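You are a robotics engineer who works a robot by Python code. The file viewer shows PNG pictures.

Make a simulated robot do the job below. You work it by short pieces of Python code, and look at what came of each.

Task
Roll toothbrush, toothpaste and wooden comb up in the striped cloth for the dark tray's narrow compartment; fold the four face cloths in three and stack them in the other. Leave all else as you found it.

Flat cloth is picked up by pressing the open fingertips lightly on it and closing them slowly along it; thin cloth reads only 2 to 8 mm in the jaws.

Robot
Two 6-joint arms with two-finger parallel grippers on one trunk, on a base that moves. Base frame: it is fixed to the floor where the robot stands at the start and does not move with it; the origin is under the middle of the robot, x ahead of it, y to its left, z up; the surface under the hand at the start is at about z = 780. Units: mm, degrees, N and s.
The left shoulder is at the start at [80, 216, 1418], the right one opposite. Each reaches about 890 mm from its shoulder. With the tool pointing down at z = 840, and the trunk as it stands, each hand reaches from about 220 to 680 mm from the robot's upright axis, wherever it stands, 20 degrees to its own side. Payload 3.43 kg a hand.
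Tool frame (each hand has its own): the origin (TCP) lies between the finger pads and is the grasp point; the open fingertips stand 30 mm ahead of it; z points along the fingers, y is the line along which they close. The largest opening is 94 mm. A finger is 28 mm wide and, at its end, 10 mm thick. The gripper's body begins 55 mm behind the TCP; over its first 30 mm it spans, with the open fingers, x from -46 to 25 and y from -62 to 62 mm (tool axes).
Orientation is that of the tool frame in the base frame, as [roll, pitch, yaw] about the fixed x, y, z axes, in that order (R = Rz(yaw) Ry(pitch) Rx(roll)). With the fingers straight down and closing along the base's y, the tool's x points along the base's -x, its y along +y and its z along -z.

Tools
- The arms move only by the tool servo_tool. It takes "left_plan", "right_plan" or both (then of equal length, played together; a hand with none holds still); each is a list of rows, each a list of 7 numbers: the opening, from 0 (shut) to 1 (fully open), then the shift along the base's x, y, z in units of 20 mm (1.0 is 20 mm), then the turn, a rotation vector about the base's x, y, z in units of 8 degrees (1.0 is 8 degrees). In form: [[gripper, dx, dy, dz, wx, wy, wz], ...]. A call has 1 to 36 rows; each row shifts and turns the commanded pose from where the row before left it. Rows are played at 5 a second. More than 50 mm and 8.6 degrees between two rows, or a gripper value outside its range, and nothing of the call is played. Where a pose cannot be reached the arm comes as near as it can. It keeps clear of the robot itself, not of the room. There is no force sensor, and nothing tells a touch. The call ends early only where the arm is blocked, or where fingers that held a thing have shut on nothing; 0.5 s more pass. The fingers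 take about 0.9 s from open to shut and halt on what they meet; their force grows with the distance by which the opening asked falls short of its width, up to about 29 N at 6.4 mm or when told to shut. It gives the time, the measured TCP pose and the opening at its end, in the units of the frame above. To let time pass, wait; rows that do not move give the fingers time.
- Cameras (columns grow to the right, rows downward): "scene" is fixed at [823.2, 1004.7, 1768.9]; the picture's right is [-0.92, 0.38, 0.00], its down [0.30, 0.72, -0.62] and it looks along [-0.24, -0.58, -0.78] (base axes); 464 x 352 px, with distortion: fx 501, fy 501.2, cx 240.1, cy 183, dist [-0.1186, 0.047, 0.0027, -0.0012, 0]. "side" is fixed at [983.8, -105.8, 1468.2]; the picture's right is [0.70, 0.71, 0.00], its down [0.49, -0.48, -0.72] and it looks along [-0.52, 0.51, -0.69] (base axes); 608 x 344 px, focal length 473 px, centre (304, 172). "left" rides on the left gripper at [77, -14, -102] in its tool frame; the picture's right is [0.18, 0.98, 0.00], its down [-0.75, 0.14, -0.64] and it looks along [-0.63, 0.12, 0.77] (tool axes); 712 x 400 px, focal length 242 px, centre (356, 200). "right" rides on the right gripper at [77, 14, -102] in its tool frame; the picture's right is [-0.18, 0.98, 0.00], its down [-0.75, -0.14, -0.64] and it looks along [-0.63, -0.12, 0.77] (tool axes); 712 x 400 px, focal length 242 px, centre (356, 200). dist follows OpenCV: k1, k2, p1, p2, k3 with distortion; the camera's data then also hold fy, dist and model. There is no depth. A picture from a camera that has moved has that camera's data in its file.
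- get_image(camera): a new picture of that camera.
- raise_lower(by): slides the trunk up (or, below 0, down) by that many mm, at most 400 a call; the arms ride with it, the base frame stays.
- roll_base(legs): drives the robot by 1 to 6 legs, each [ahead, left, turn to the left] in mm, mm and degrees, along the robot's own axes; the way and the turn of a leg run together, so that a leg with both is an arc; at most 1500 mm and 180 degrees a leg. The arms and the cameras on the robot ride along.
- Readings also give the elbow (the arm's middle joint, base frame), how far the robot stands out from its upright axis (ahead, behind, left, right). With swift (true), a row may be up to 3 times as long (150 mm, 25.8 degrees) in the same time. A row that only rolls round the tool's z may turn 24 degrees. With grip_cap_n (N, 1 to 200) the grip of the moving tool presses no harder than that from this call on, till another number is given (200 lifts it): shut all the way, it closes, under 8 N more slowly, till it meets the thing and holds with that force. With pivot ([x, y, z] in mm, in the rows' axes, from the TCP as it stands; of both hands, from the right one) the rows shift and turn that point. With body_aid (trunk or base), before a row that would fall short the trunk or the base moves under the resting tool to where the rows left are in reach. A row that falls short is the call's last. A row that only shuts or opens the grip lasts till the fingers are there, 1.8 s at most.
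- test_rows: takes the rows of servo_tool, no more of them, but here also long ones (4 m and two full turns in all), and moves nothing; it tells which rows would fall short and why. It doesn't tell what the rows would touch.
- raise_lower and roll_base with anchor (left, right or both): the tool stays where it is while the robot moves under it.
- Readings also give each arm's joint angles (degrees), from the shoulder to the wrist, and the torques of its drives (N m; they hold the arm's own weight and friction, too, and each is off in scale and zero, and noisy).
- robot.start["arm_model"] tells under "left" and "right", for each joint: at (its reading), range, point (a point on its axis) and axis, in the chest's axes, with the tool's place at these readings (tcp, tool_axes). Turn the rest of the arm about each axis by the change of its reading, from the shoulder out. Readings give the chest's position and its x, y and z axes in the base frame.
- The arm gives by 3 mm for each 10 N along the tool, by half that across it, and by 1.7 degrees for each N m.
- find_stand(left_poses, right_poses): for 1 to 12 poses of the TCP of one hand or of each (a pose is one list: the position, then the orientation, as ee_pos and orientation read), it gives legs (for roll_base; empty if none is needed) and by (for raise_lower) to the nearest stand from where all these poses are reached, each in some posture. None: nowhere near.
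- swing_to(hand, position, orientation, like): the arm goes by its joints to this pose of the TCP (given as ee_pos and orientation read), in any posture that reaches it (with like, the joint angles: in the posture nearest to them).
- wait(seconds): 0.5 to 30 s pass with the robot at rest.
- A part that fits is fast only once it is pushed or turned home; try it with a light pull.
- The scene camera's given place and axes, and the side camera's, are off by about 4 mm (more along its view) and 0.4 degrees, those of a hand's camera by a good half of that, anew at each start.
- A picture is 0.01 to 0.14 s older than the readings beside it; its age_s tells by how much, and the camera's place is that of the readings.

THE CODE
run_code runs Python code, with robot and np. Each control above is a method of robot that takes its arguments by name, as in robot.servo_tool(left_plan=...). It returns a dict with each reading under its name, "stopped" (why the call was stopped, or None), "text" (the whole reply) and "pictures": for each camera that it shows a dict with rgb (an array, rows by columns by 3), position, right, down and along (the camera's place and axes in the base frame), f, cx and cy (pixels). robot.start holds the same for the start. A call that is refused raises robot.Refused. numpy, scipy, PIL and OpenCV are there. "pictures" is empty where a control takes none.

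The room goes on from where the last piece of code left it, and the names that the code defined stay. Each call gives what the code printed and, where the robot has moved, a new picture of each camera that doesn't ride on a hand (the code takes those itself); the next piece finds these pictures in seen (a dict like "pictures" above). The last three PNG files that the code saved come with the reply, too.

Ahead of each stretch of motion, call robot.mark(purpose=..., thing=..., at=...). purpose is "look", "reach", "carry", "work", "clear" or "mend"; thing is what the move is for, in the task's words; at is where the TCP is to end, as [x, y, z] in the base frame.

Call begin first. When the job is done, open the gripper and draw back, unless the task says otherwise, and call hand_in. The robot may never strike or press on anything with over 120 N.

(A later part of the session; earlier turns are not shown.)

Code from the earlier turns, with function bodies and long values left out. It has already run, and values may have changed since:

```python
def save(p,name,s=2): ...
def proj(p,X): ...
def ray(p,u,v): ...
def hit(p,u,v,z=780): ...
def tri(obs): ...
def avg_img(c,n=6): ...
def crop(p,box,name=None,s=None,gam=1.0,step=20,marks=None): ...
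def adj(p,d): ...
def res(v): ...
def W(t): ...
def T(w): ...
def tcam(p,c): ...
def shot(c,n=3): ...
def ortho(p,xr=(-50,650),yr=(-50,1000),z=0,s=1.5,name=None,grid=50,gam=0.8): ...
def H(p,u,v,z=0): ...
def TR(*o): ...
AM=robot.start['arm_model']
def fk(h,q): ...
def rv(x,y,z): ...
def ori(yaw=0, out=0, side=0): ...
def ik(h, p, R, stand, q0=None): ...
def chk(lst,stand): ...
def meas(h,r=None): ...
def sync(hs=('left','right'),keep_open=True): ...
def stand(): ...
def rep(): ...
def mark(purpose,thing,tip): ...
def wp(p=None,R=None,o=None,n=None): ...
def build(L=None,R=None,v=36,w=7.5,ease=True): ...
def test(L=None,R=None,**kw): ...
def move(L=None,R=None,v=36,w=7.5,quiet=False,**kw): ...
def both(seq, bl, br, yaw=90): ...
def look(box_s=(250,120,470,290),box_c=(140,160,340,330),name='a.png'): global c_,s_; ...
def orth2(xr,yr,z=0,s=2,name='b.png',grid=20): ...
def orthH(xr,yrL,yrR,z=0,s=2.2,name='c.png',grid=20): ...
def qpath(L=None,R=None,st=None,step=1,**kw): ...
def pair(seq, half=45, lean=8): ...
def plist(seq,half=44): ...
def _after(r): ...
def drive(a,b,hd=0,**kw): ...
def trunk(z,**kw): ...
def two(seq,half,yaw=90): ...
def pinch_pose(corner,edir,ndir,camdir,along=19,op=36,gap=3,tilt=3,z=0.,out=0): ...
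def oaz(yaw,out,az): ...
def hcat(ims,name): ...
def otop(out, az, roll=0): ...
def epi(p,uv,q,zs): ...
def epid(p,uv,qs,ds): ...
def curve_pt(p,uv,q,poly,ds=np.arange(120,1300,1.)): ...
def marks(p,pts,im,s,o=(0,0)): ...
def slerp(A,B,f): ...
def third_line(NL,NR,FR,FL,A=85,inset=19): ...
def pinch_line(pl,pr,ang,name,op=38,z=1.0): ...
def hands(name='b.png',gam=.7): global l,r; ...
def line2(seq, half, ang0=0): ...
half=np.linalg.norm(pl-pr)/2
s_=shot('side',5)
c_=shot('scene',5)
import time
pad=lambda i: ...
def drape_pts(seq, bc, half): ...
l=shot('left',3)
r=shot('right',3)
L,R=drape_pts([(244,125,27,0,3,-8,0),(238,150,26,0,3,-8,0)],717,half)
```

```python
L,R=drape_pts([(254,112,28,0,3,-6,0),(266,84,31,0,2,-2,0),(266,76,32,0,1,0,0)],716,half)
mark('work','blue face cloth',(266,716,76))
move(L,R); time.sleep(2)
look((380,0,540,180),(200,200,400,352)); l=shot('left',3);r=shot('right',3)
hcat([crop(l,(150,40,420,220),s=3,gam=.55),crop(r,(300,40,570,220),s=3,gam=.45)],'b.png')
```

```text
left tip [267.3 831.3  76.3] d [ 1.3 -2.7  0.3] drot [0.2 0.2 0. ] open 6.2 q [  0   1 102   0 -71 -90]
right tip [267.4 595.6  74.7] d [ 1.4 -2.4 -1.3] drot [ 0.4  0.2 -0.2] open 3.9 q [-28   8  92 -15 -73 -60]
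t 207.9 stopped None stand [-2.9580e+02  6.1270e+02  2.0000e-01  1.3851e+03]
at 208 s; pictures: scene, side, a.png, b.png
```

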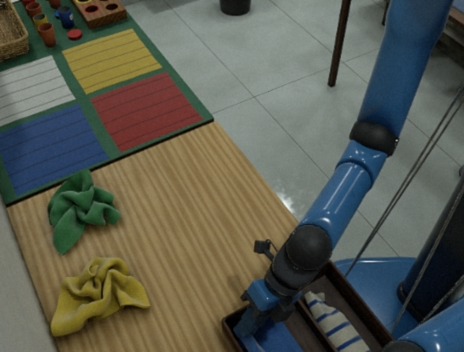

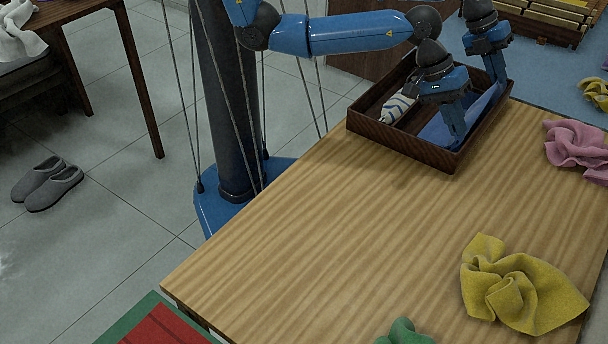

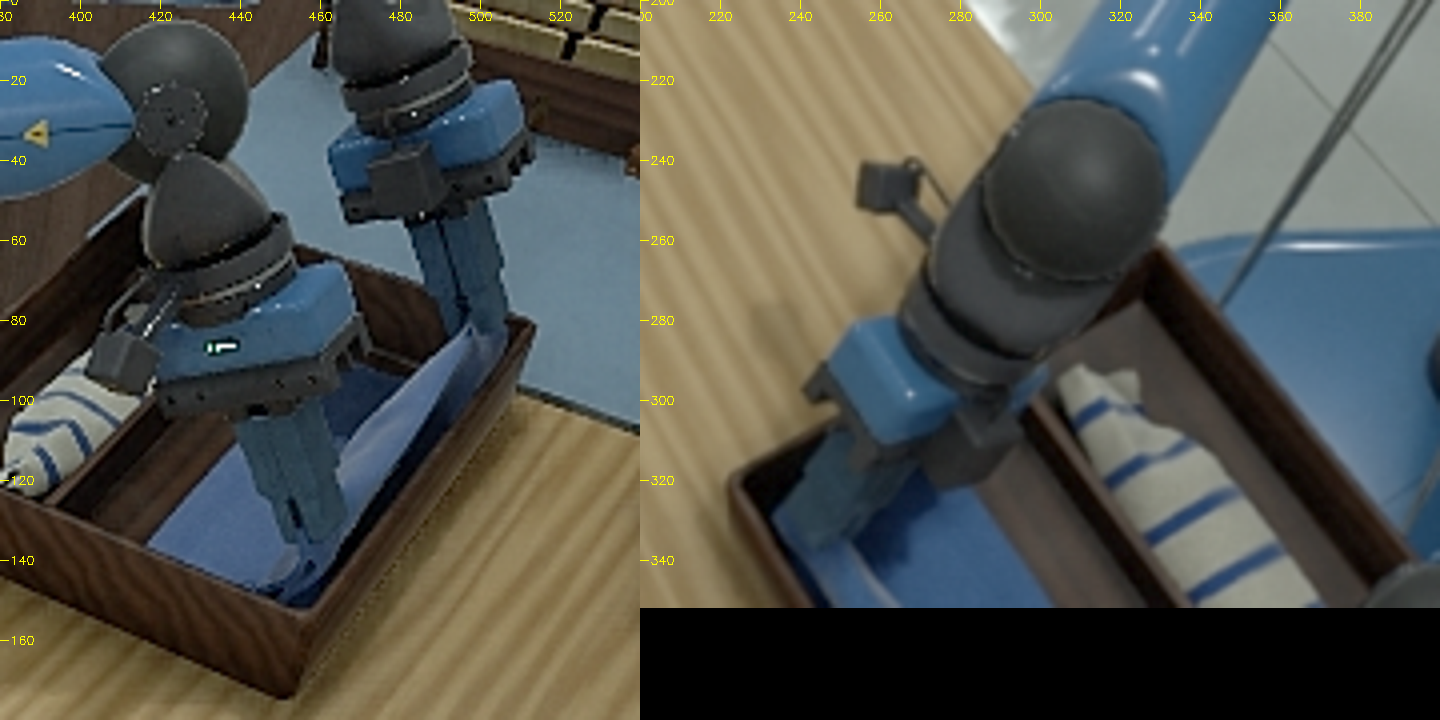

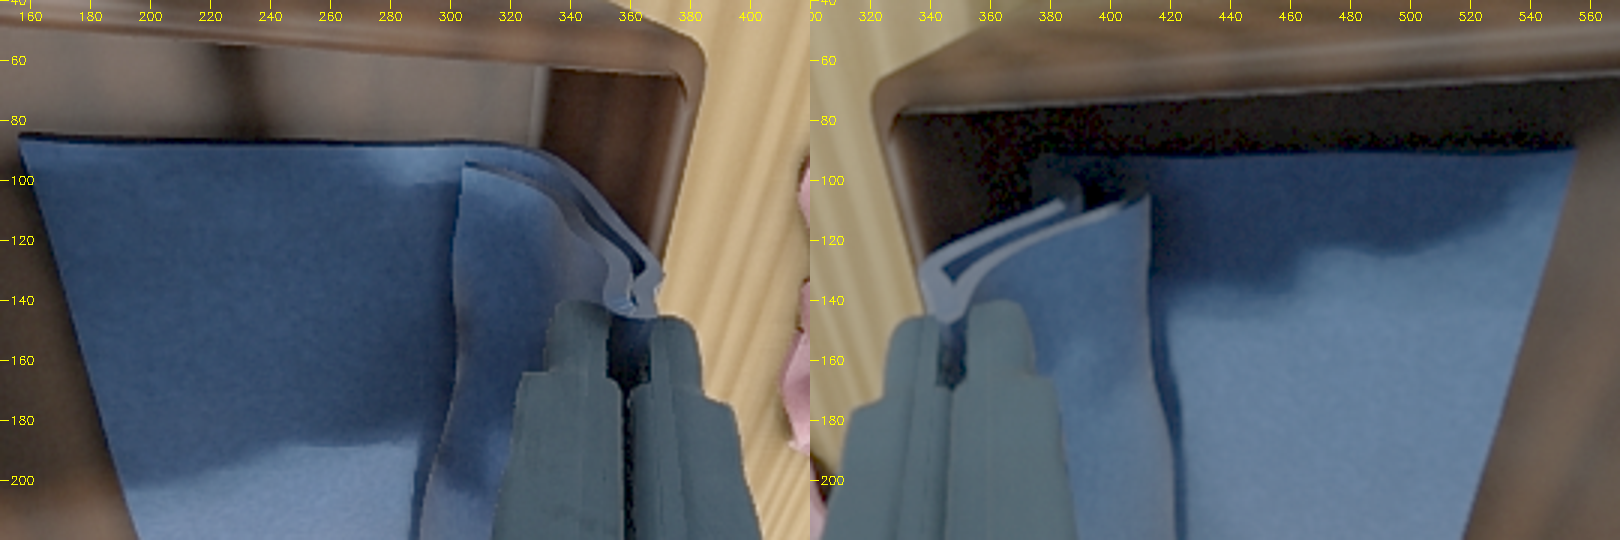

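```python
print('L A',H(l,305,95,12),H(l,301,160,12),H(l,291,210,12),' B',H(l,157,86,9))
print('R A',H(r,413,104,12),H(r,414,160,12),H(r,421,210,12),' B',H(r,555,89,9), 'fold',H(r,374,100,14))
hcat([crop(l,(260,70,400,240),s=6,gam=.55),crop(r,(320,70,460,240),s=6,gam=.45)],'b.png')
```

```text
L A [258.7 847.6  12. ] [257.9 792.7  12. ] [249.8 735.8  12. ]  B [173.7 851.3   9. ]
R A [256.2 584.5  12. ] [257.4 631.5  12. ] [252.5 687.9  12. ]  B [177.2 576.3   9. ] fold [286.7 581.1  14. ]
at 208 s; pictures: b.png
```

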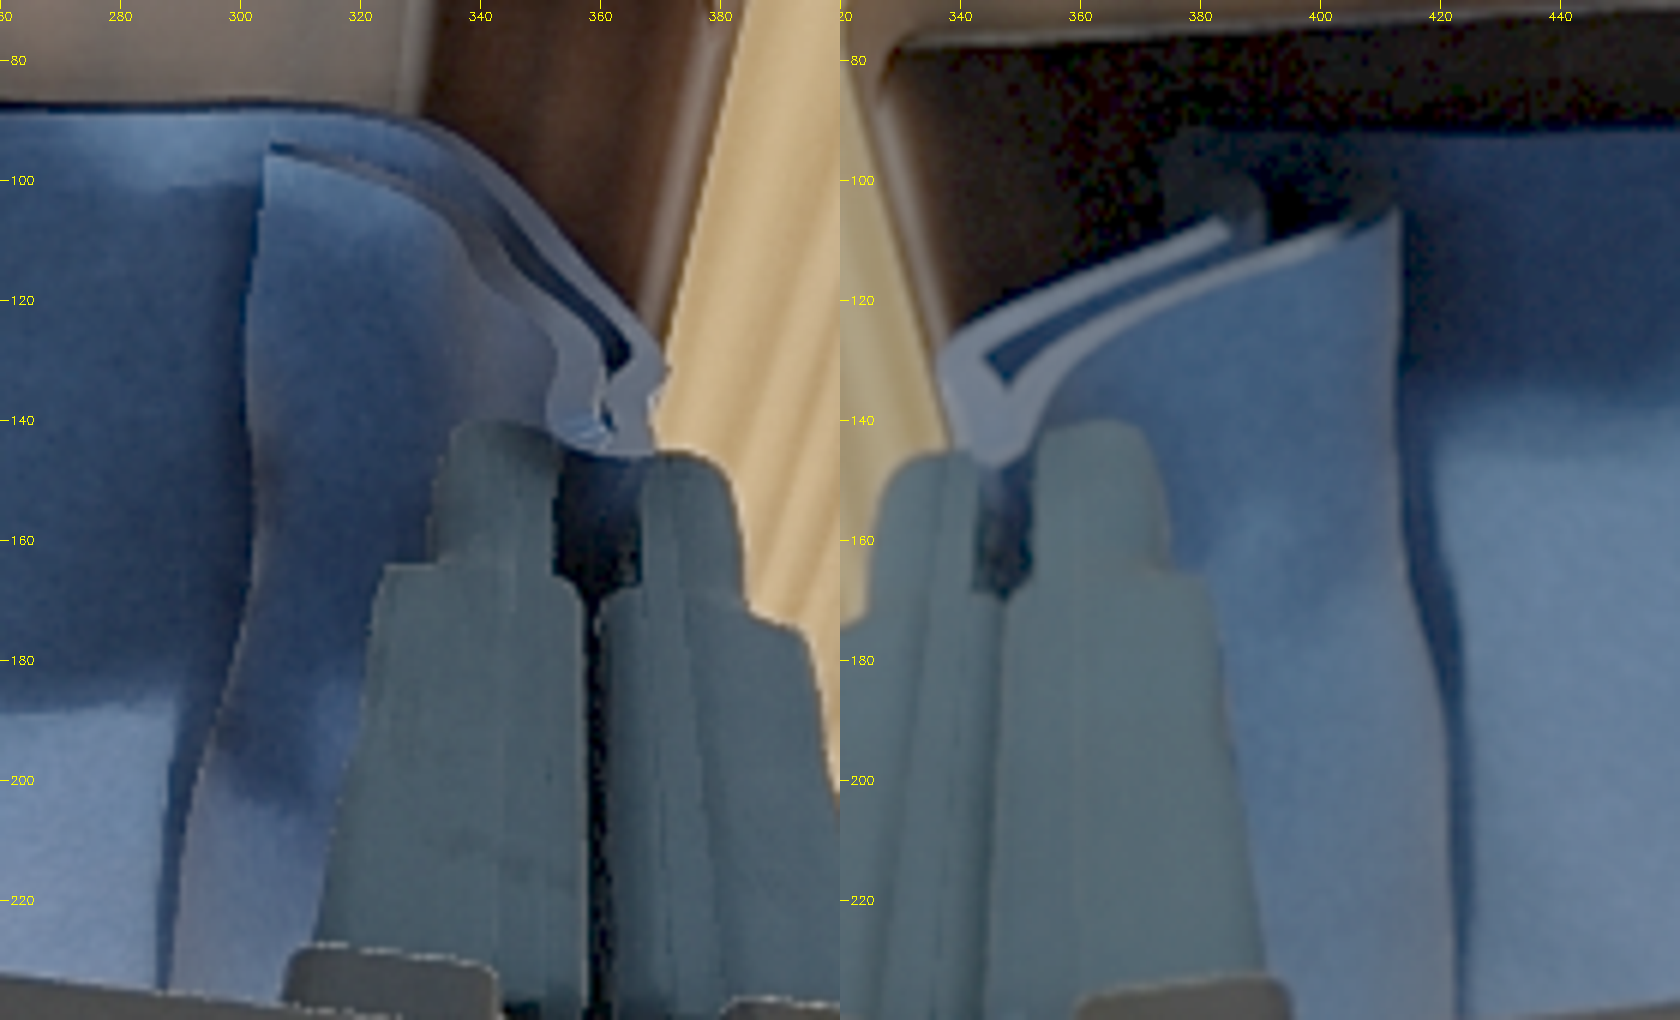

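```python
L,R=drape_pts([(248,68,32,0,2,3,0),(224,60,32,0,2,2,1),(202,43,31,0,2,1,2),(184,23,30,0,3,0,3)],717,half)
t=test(L,R); assert 'every row' in t
mark('work','blue face cloth',(184,717,23))
move(L,R); time.sleep(2)
look((380,0,540,180),(200,200,400,352)); l=shot('left',3);r=shot('right',3)
hcat([crop(l,(260,60,560,240),s=3,gam=.55),crop(r,(160,60,460,240),s=3,gam=.45)],'b.png')
```

```text
rows 9
every row is in reach
left tip [188.5 832.5  23.1] d [ 1.5 -2.5  0.1] drot [0.1 0.2 0. ] open 6.2 q [  0 -11 105   0 -64 -91]
right tip [182.2 596.8  22.2] d [ 1.2 -2.3 -0.8] drot [ 0.2  0.2 -0.1] open 3.9 q [-35  -2  96 -18 -70 -52]
t 211.0 stopped None stand [-2.955e+02  6.128e+02  2.000e-01  1.385e+03]
at 211 s; pictures: scene, side, a.png, b.png
```

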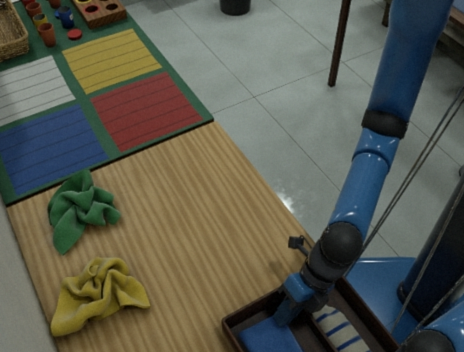

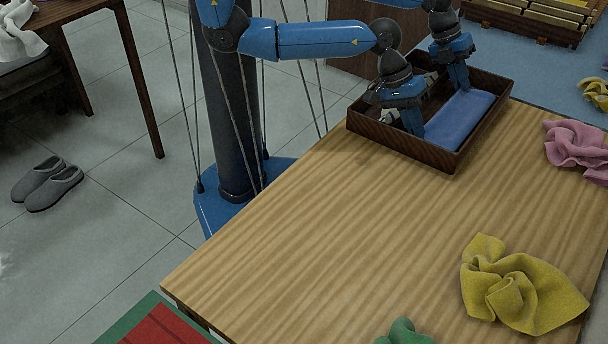

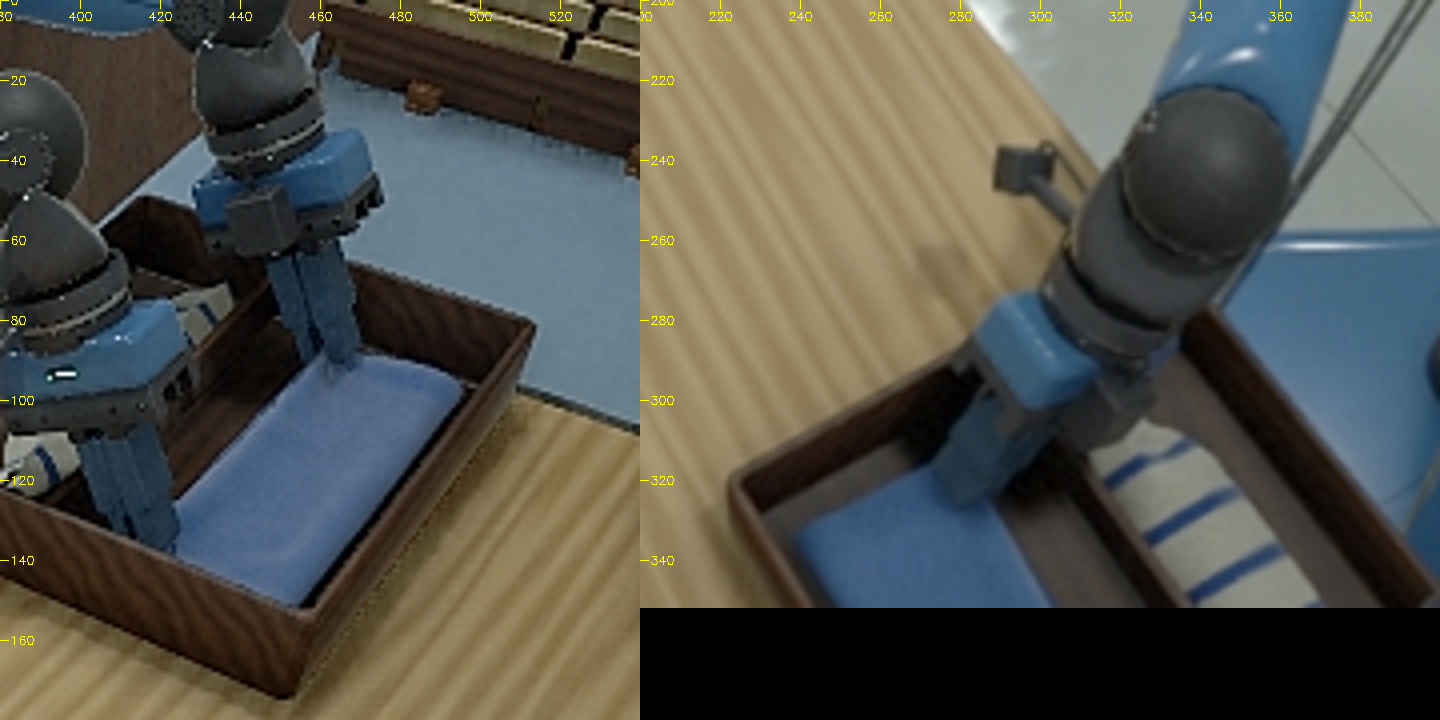

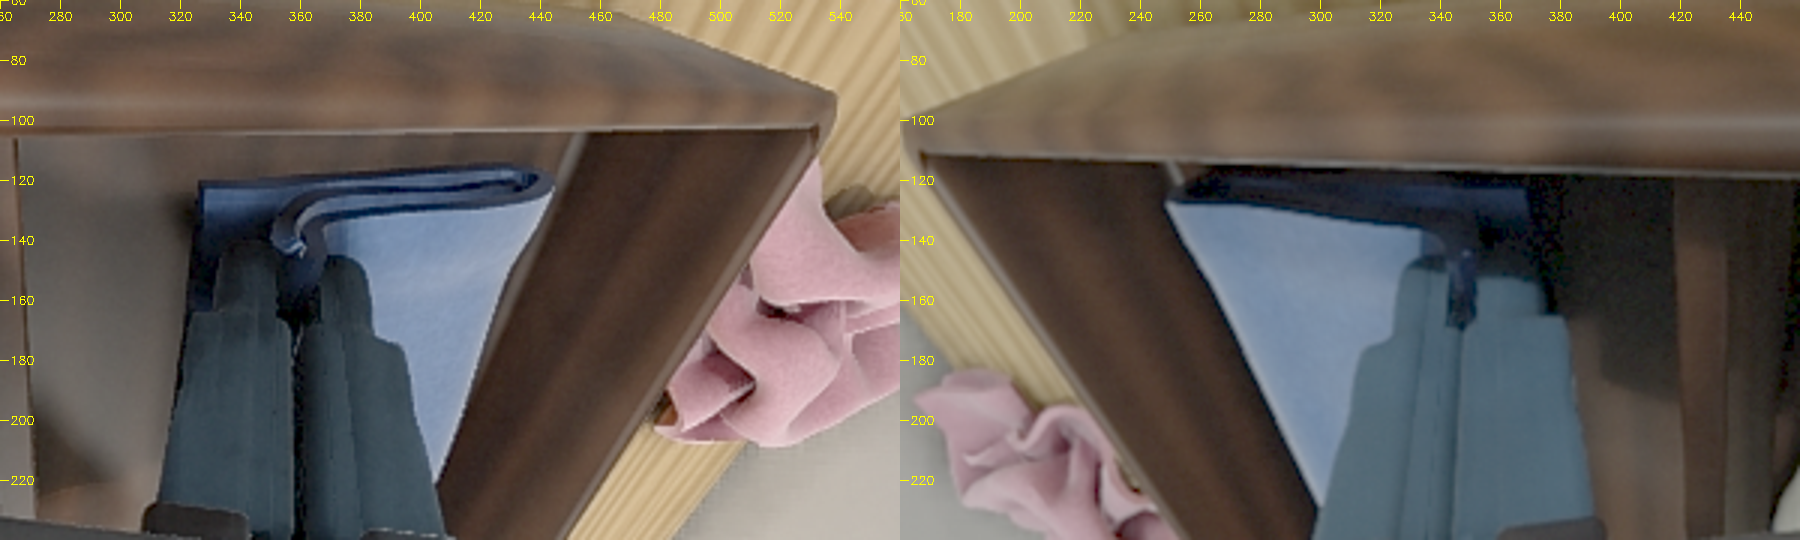

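```python
print('L B',H(l,326,121,9),'fold',H(l,445,121,14),'Aedge',H(l,431,122,13))
print('R B',H(r,368,123,9),'fold',H(r,249,126,14))
hcat([crop(l,(310,100,460,180),s=6,gam=.55),crop(r,(235,100,385,180),s=6,gam=.4)],'b.png')
```

```text
L B [171.6 851.3   9. ] fold [270.  849.4  14. ] Aedge [256.  848.8  13. ]
R B [178.1 577.4   9. ] fold [286.6 582.3  14. ]
at 211 s; pictures: b.png
```

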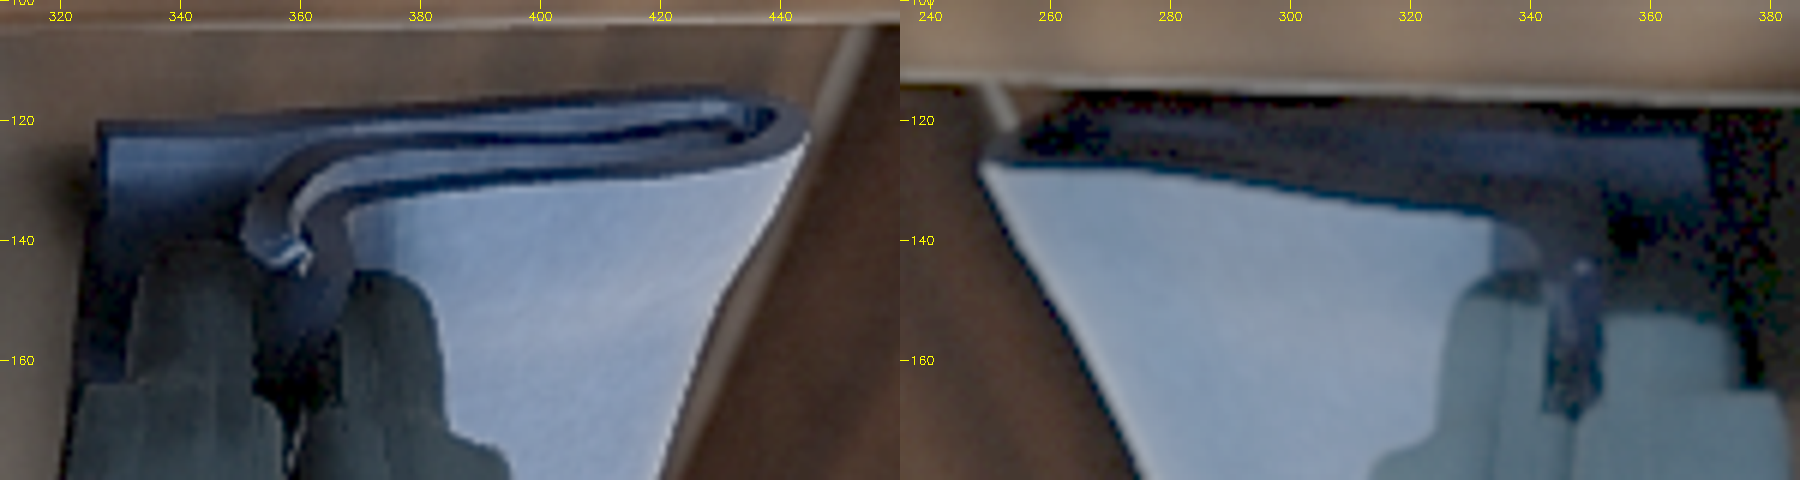

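```python
s_=shot('side',8);c_=shot('scene',8)
hcat([crop(s_,(450,220,600,344),s=6,gam=.9),crop(c_,(40,245,160,345),s=7,gam=.8)],'a.png')
orth2((360,610),(220,470),z=4,s=3.6,name='b.png')
print(AM['left'])
```

```text
{'at': [37.14, 7.57, 0.0, 107.75, 0.03, -115.12, -37.19], 'range': [[-107.0, 107.0], [-66.0, 124.0], [0.0, 0.0], [2.0, 147.0], [-164.0, 164.0], [-115.0, 115.0], [-172.0, 172.0]], 'point': [[79.7, 215.5, 102.1], [79.7, 215.5, 0.2], [91.2, 224.2, -107.5], [147.1, 266.5, -354.1], [233.0, 331.5, -344.1], [388.5, 449.4, -251.7], [388.8, 449.5, -321.7]], 'axis': [[-0.0002, -0.0001, 1.0], [0.6038, -0.7971, 0.0], [0.0, 0.0, 0.0], [0.6038, -0.7971, 0.0], [-0.7205, -0.5458, -0.4279], [0.6036, -0.7973, 0.0005], [-0.0033, -0.0019, 1.0]], 'slides': [False, False, False, False, False, False, False], 'tcp': [389.2, 449.8, -456.7], 'tool_axes': [[-1.0, 0.0011, -0.0033], [0.0011, 1.0, 0.0019], [0.0033, 0.0019, -1.0]]}
at 211 s; pictures: a.png, b.png
```

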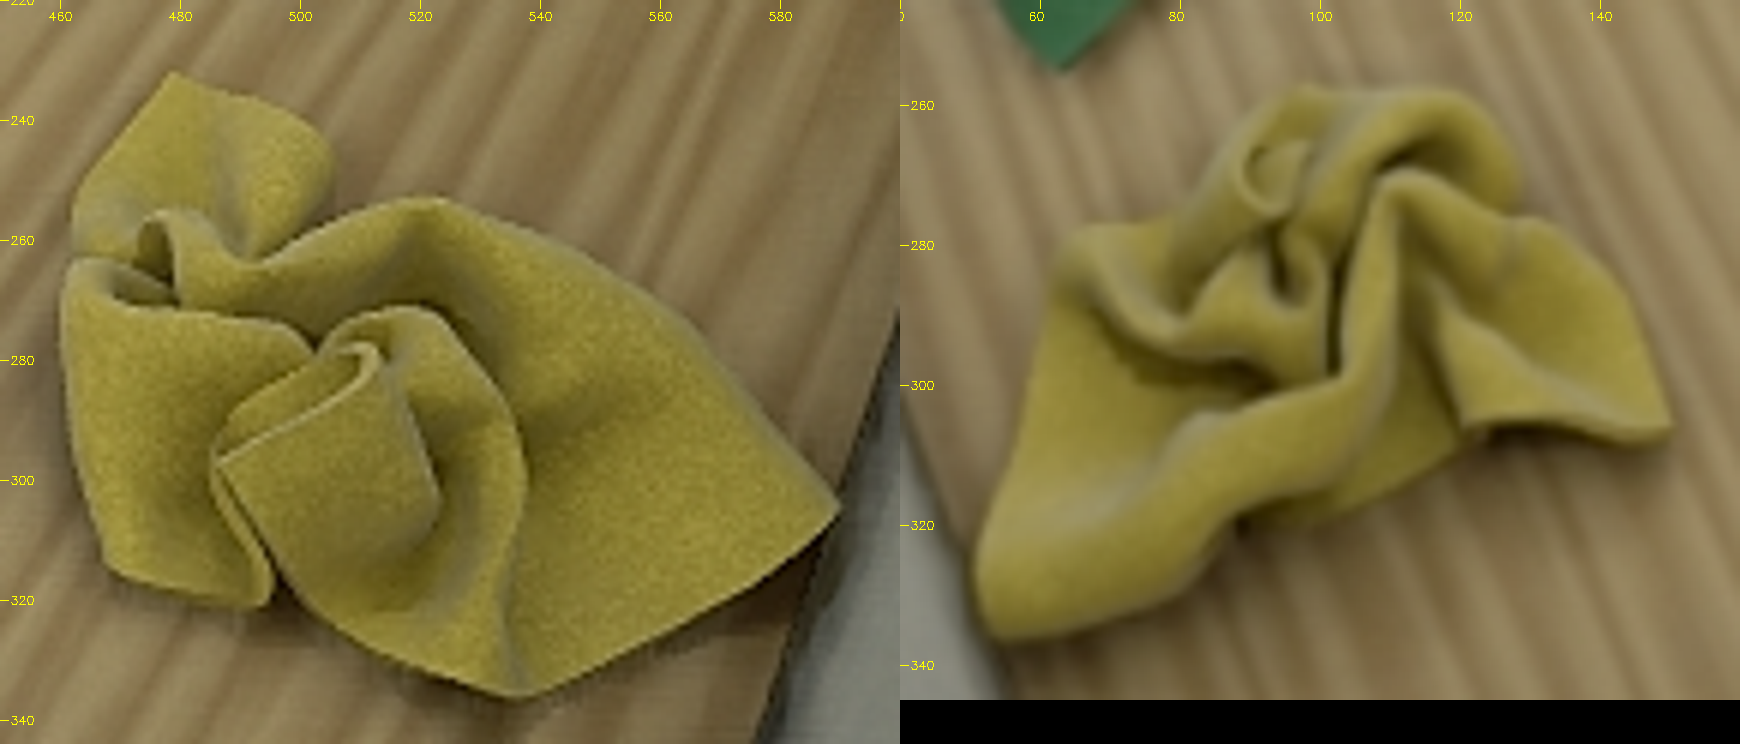

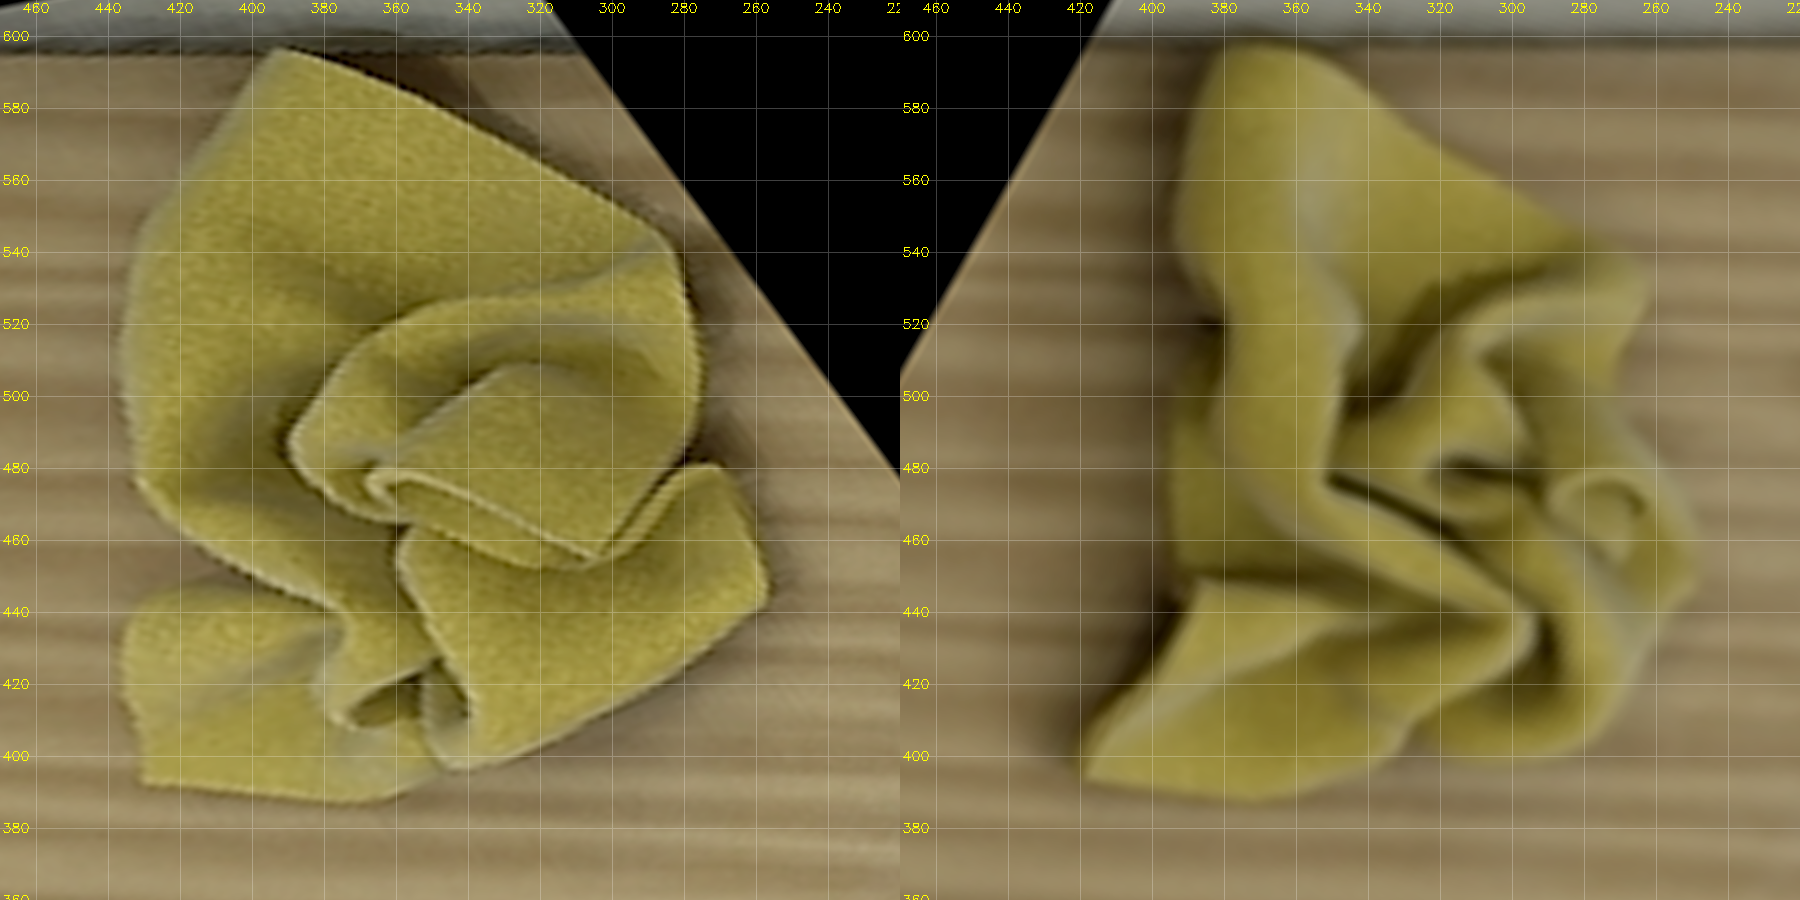

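```python
print('corner',TR((s_,479,232),(c_,150,306)))
hcat([crop(s_,(455,222,520,275),s=14,gam=.9,step=5),crop(c_,(112,268,158,315),s=16,gam=.8,step=5)],'a.png')
```

```text
corner (array([394.6, 422.7,  12.2]), array([0.6, 0.6]))
at 211 s; pictures: a.png
```

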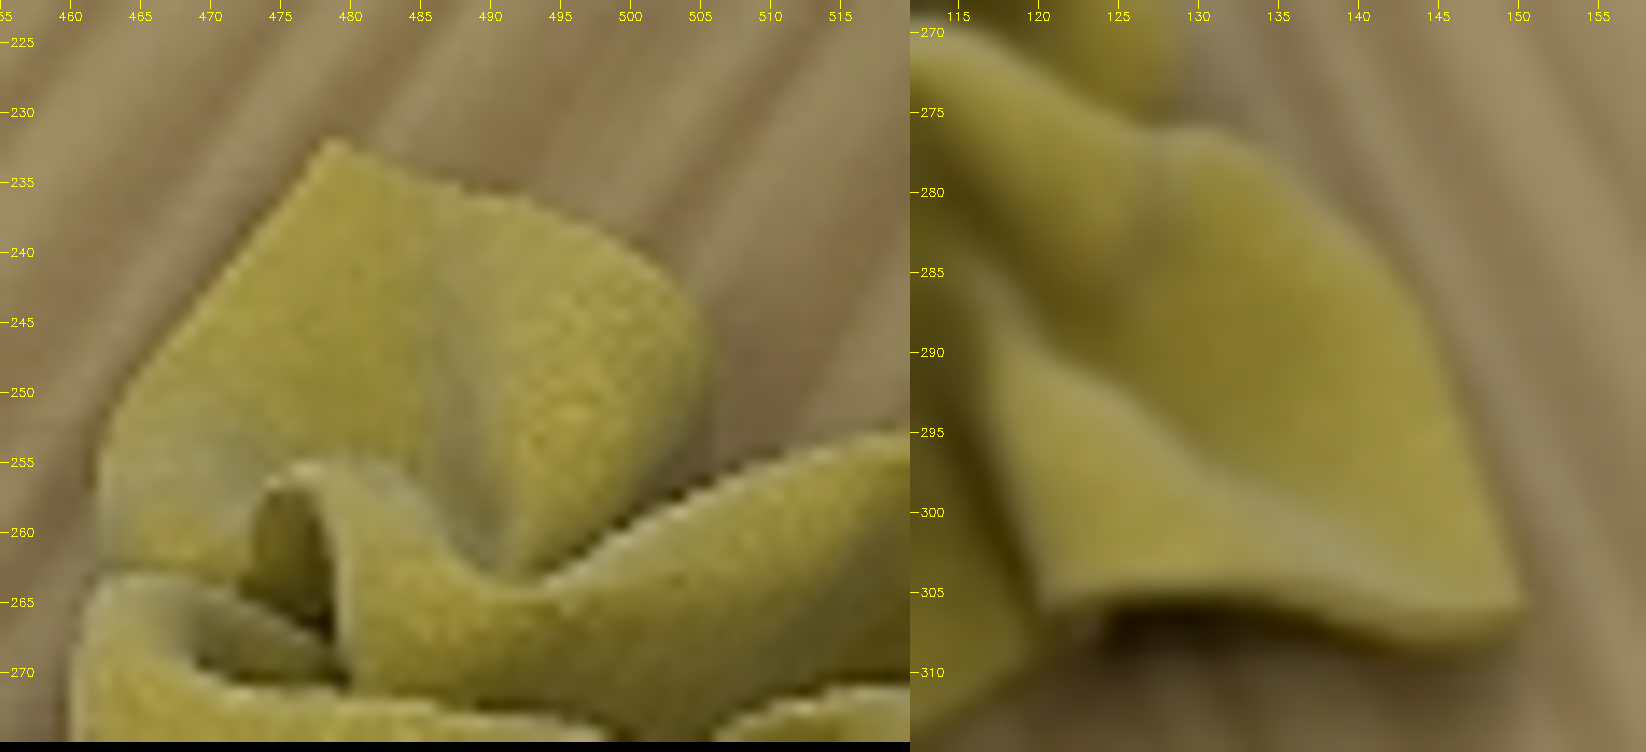

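```python
polyS=[(479,232),(486,235),(492,236.5),(499,240),(503,243),(505,247)]
for uv in [(150,306),(146,307.5),(142,307.5),(137,306),(132,305),(126,304.7),(121,305.7)]:
    print('left edge',uv,curve_pt(c_,uv,s_,polyS))
polyN=[(478.5,232),(470,243),(463,251),(461.5,257),(462,262)]
for uv in [(148.5,301),(146.5,294),(144,287),(140,282),(134,277)]:
    print('near edge',uv,curve_pt(c_,uv,s_,polyN))
```

```text
left edge (150, 306) (array([395.2, 422.9,  12.6]), np.float64(0.2))
left edge (146, 307.5) (array([404. , 422.2,  13.4]), np.float64(0.1))
left edge (142, 307.5) (array([411.6, 419.9,  17.4]), np.float64(0.0))
left edge (137, 306) (array([419.6, 415.4,  24.9]), np.float64(0.3))
left edge (132, 305) (array([428. , 410.3,  29.4]), np.float64(0.0))
left edge (126, 304.7) (array([438.6, 405.2,  32.8]), np.float64(0.1))
left edge (121, 305.7) (array([448.5, 400.8,  30.3]), np.float64(2.3))
near edge (148.5, 301) (array([389.2, 384.8, -38.5]), np.float64(0.0))
near edge (146.5, 294) (array([389.6, 390.8,   6.9]), np.float64(0.1))
near edge (144, 287) (array([386.9, 370.3,   2.3]), np.float64(0.0))
near edge (140, 282) (array([389.7, 356.3,   5.2]), np.float64(0.0))
near edge (134, 277) (array([396.6, 341.6,  10.7]), np.float64(0.7))
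at 211 s; pictures: none, as the robot has not moved
```

```python
Ry=oaz(0,22,-15); gy=np.array([411.,410.5,6.]); ax=Ry[:,2]
Lr,Rr=drape_pts([(182,23,30,17,1,0,3),(150,80,30,20,3,0,3)],717,half)
Lw=[wp((165,790,150),oaz(-55,42,-10),26),wp((180,660,225),oaz(0,68,-38),30)]
Rw=[wp((250,520,130),oaz(45,26,-5),34),wp(gy-48*ax,Ry,40)]
t=test(Lr+Lw,Rr+Rw+[wp(gy)]); qpath(Lr+Lw,Rr+Rw+[wp(gy)])
```

```text
rows 21
every row is in reach
left maxerr 0.0 at 2 qmin [-10 -20 105   1 -74 -91] qmax [  2 -11 131  37 -49 -37]
right maxerr 0.0 at 20 qmin [-39  -6  41 -19 -90 -51] qmax [ -4  36 112  -8 -56  22]
at 211 s; pictures: scene, side
```

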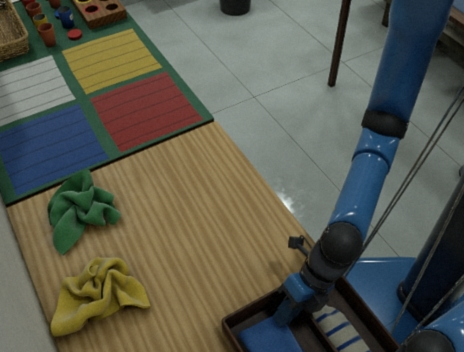

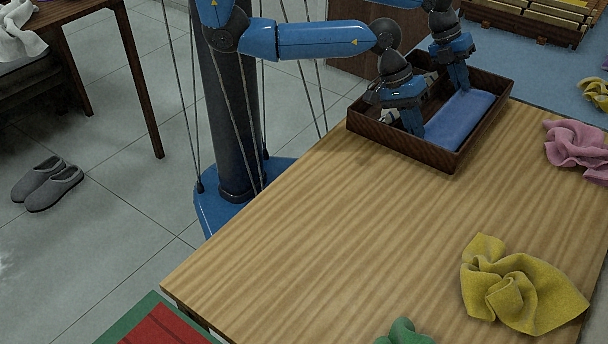

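```python
mark('clear','blue face cloth',(150,717,80))
move([wp(o=17,n=1),Lr[1]],[wp(o=17,n=1),Rr[1]]); time.sleep(1)
look((380,0,540,180),(200,200,400,352)); hands(gam=.55)
```

```text
left tip [154.3 832.3  79.8] d [ 1.3 -2.6 -0.2] drot [0.1 0.2 0. ] open 20.3 q [  0 -16 119   0 -74 -91]
right tip [148.7 596.9  78.8] d [ 1.7 -2.2 -1.2] drot [ 0.2  0.3 -0.2] open 19.9 q [-39  -6 110 -18 -81 -52]
t 213.0 stopped None stand [-2.946e+02  6.130e+02  2.000e-01  1.385e+03]
at 213 s; pictures: scene, side, a.png, b.png
```

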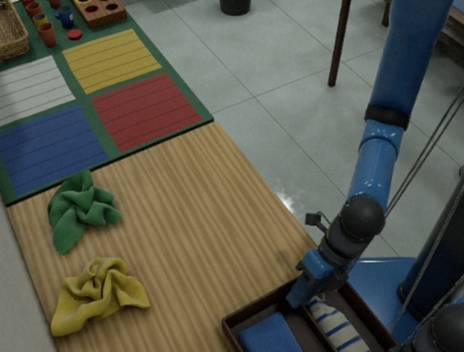

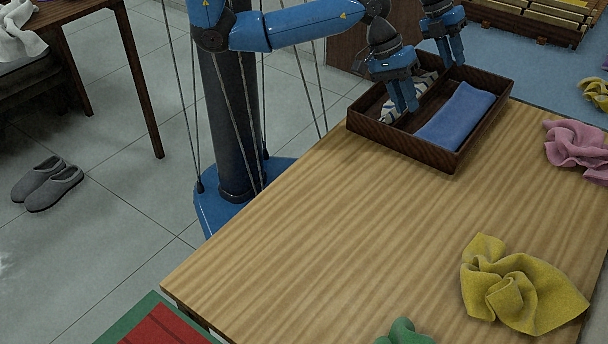

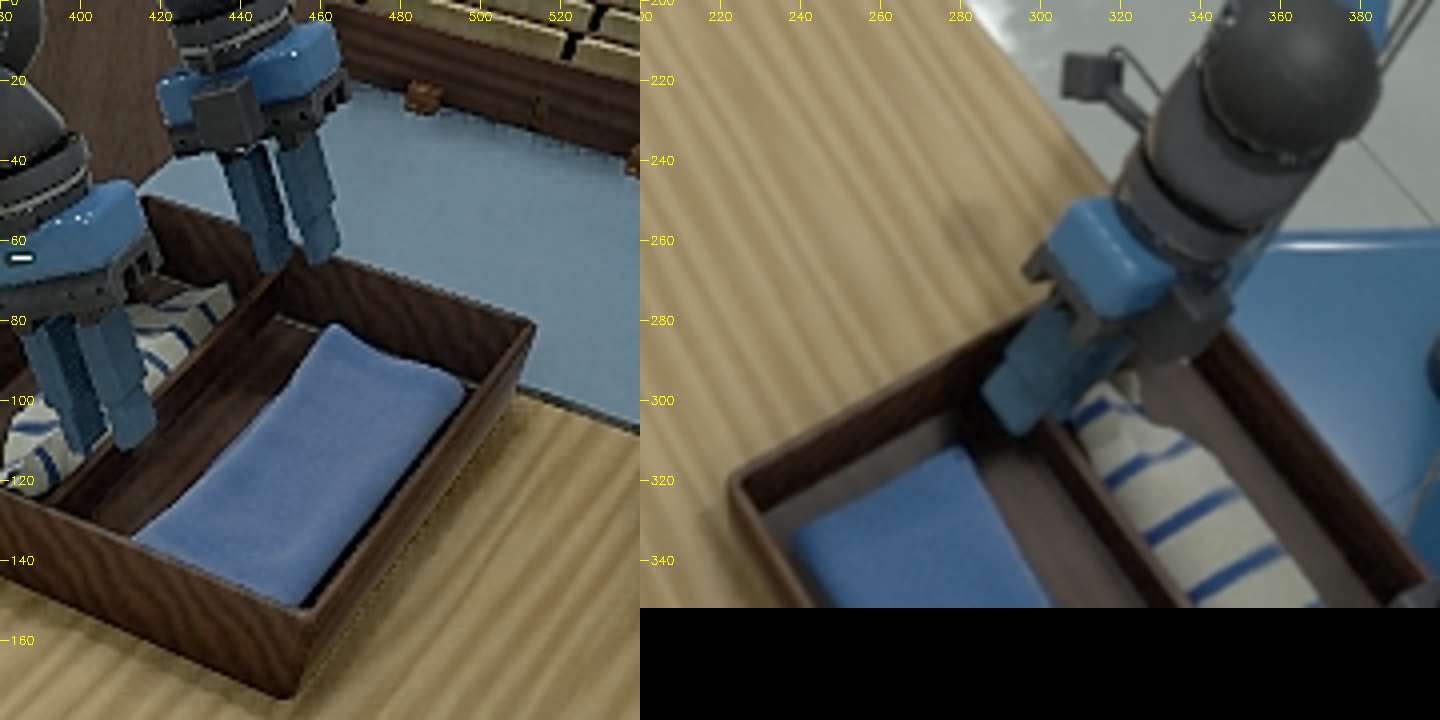

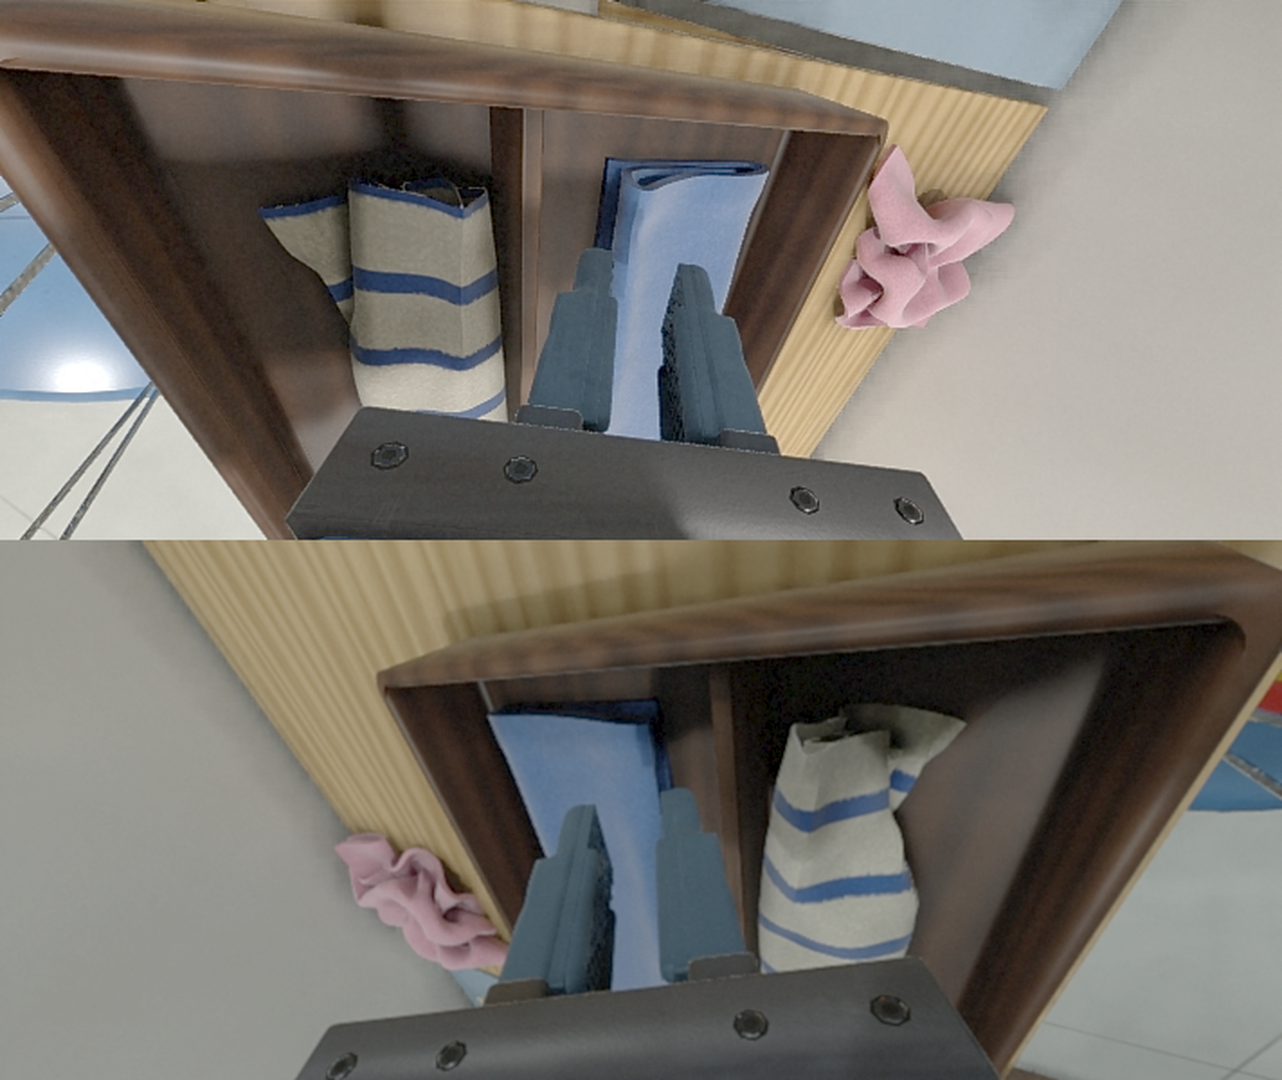

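```python
mark('reach','yellow face cloth',gy)
move(Lw,Rw); time.sleep(.5)
look((400,160,608,344),(30,200,250,352)); r=shot('right',3)
hcat([crop(r,(230,40,490,240),s=5,gam=.6,marks=[(395,423,12),(412,420,17),(428,410,29),(389.6,391,7)])],'b.png')
s_=shot('side',5)
hcat([ortho(r,(360,480),(340,480),z=12,s=6,grid=20,gam=.6)],'c.png')
```

```text
left tip [181.1 657.7 225.1] d [ 1.1 -2.3  0.1] drot [ 0.2  0.1 -0.3] open 30.4 q [ -9 -19 127  36 -49 -38]
right tip [394.5 412.6  50.3] d [ 0.9 -2.6 -0.2] drot [ 0.1 -0.3  0.1] open 39.8 q [ -4  29  61  -7 -69  20]
t 216.7 stopped None stand [-2.9600e+02  6.1290e+02  2.0000e-01  1.3851e+03]
at 217 s; pictures: scene, side, a.png, b.png, c.png
```

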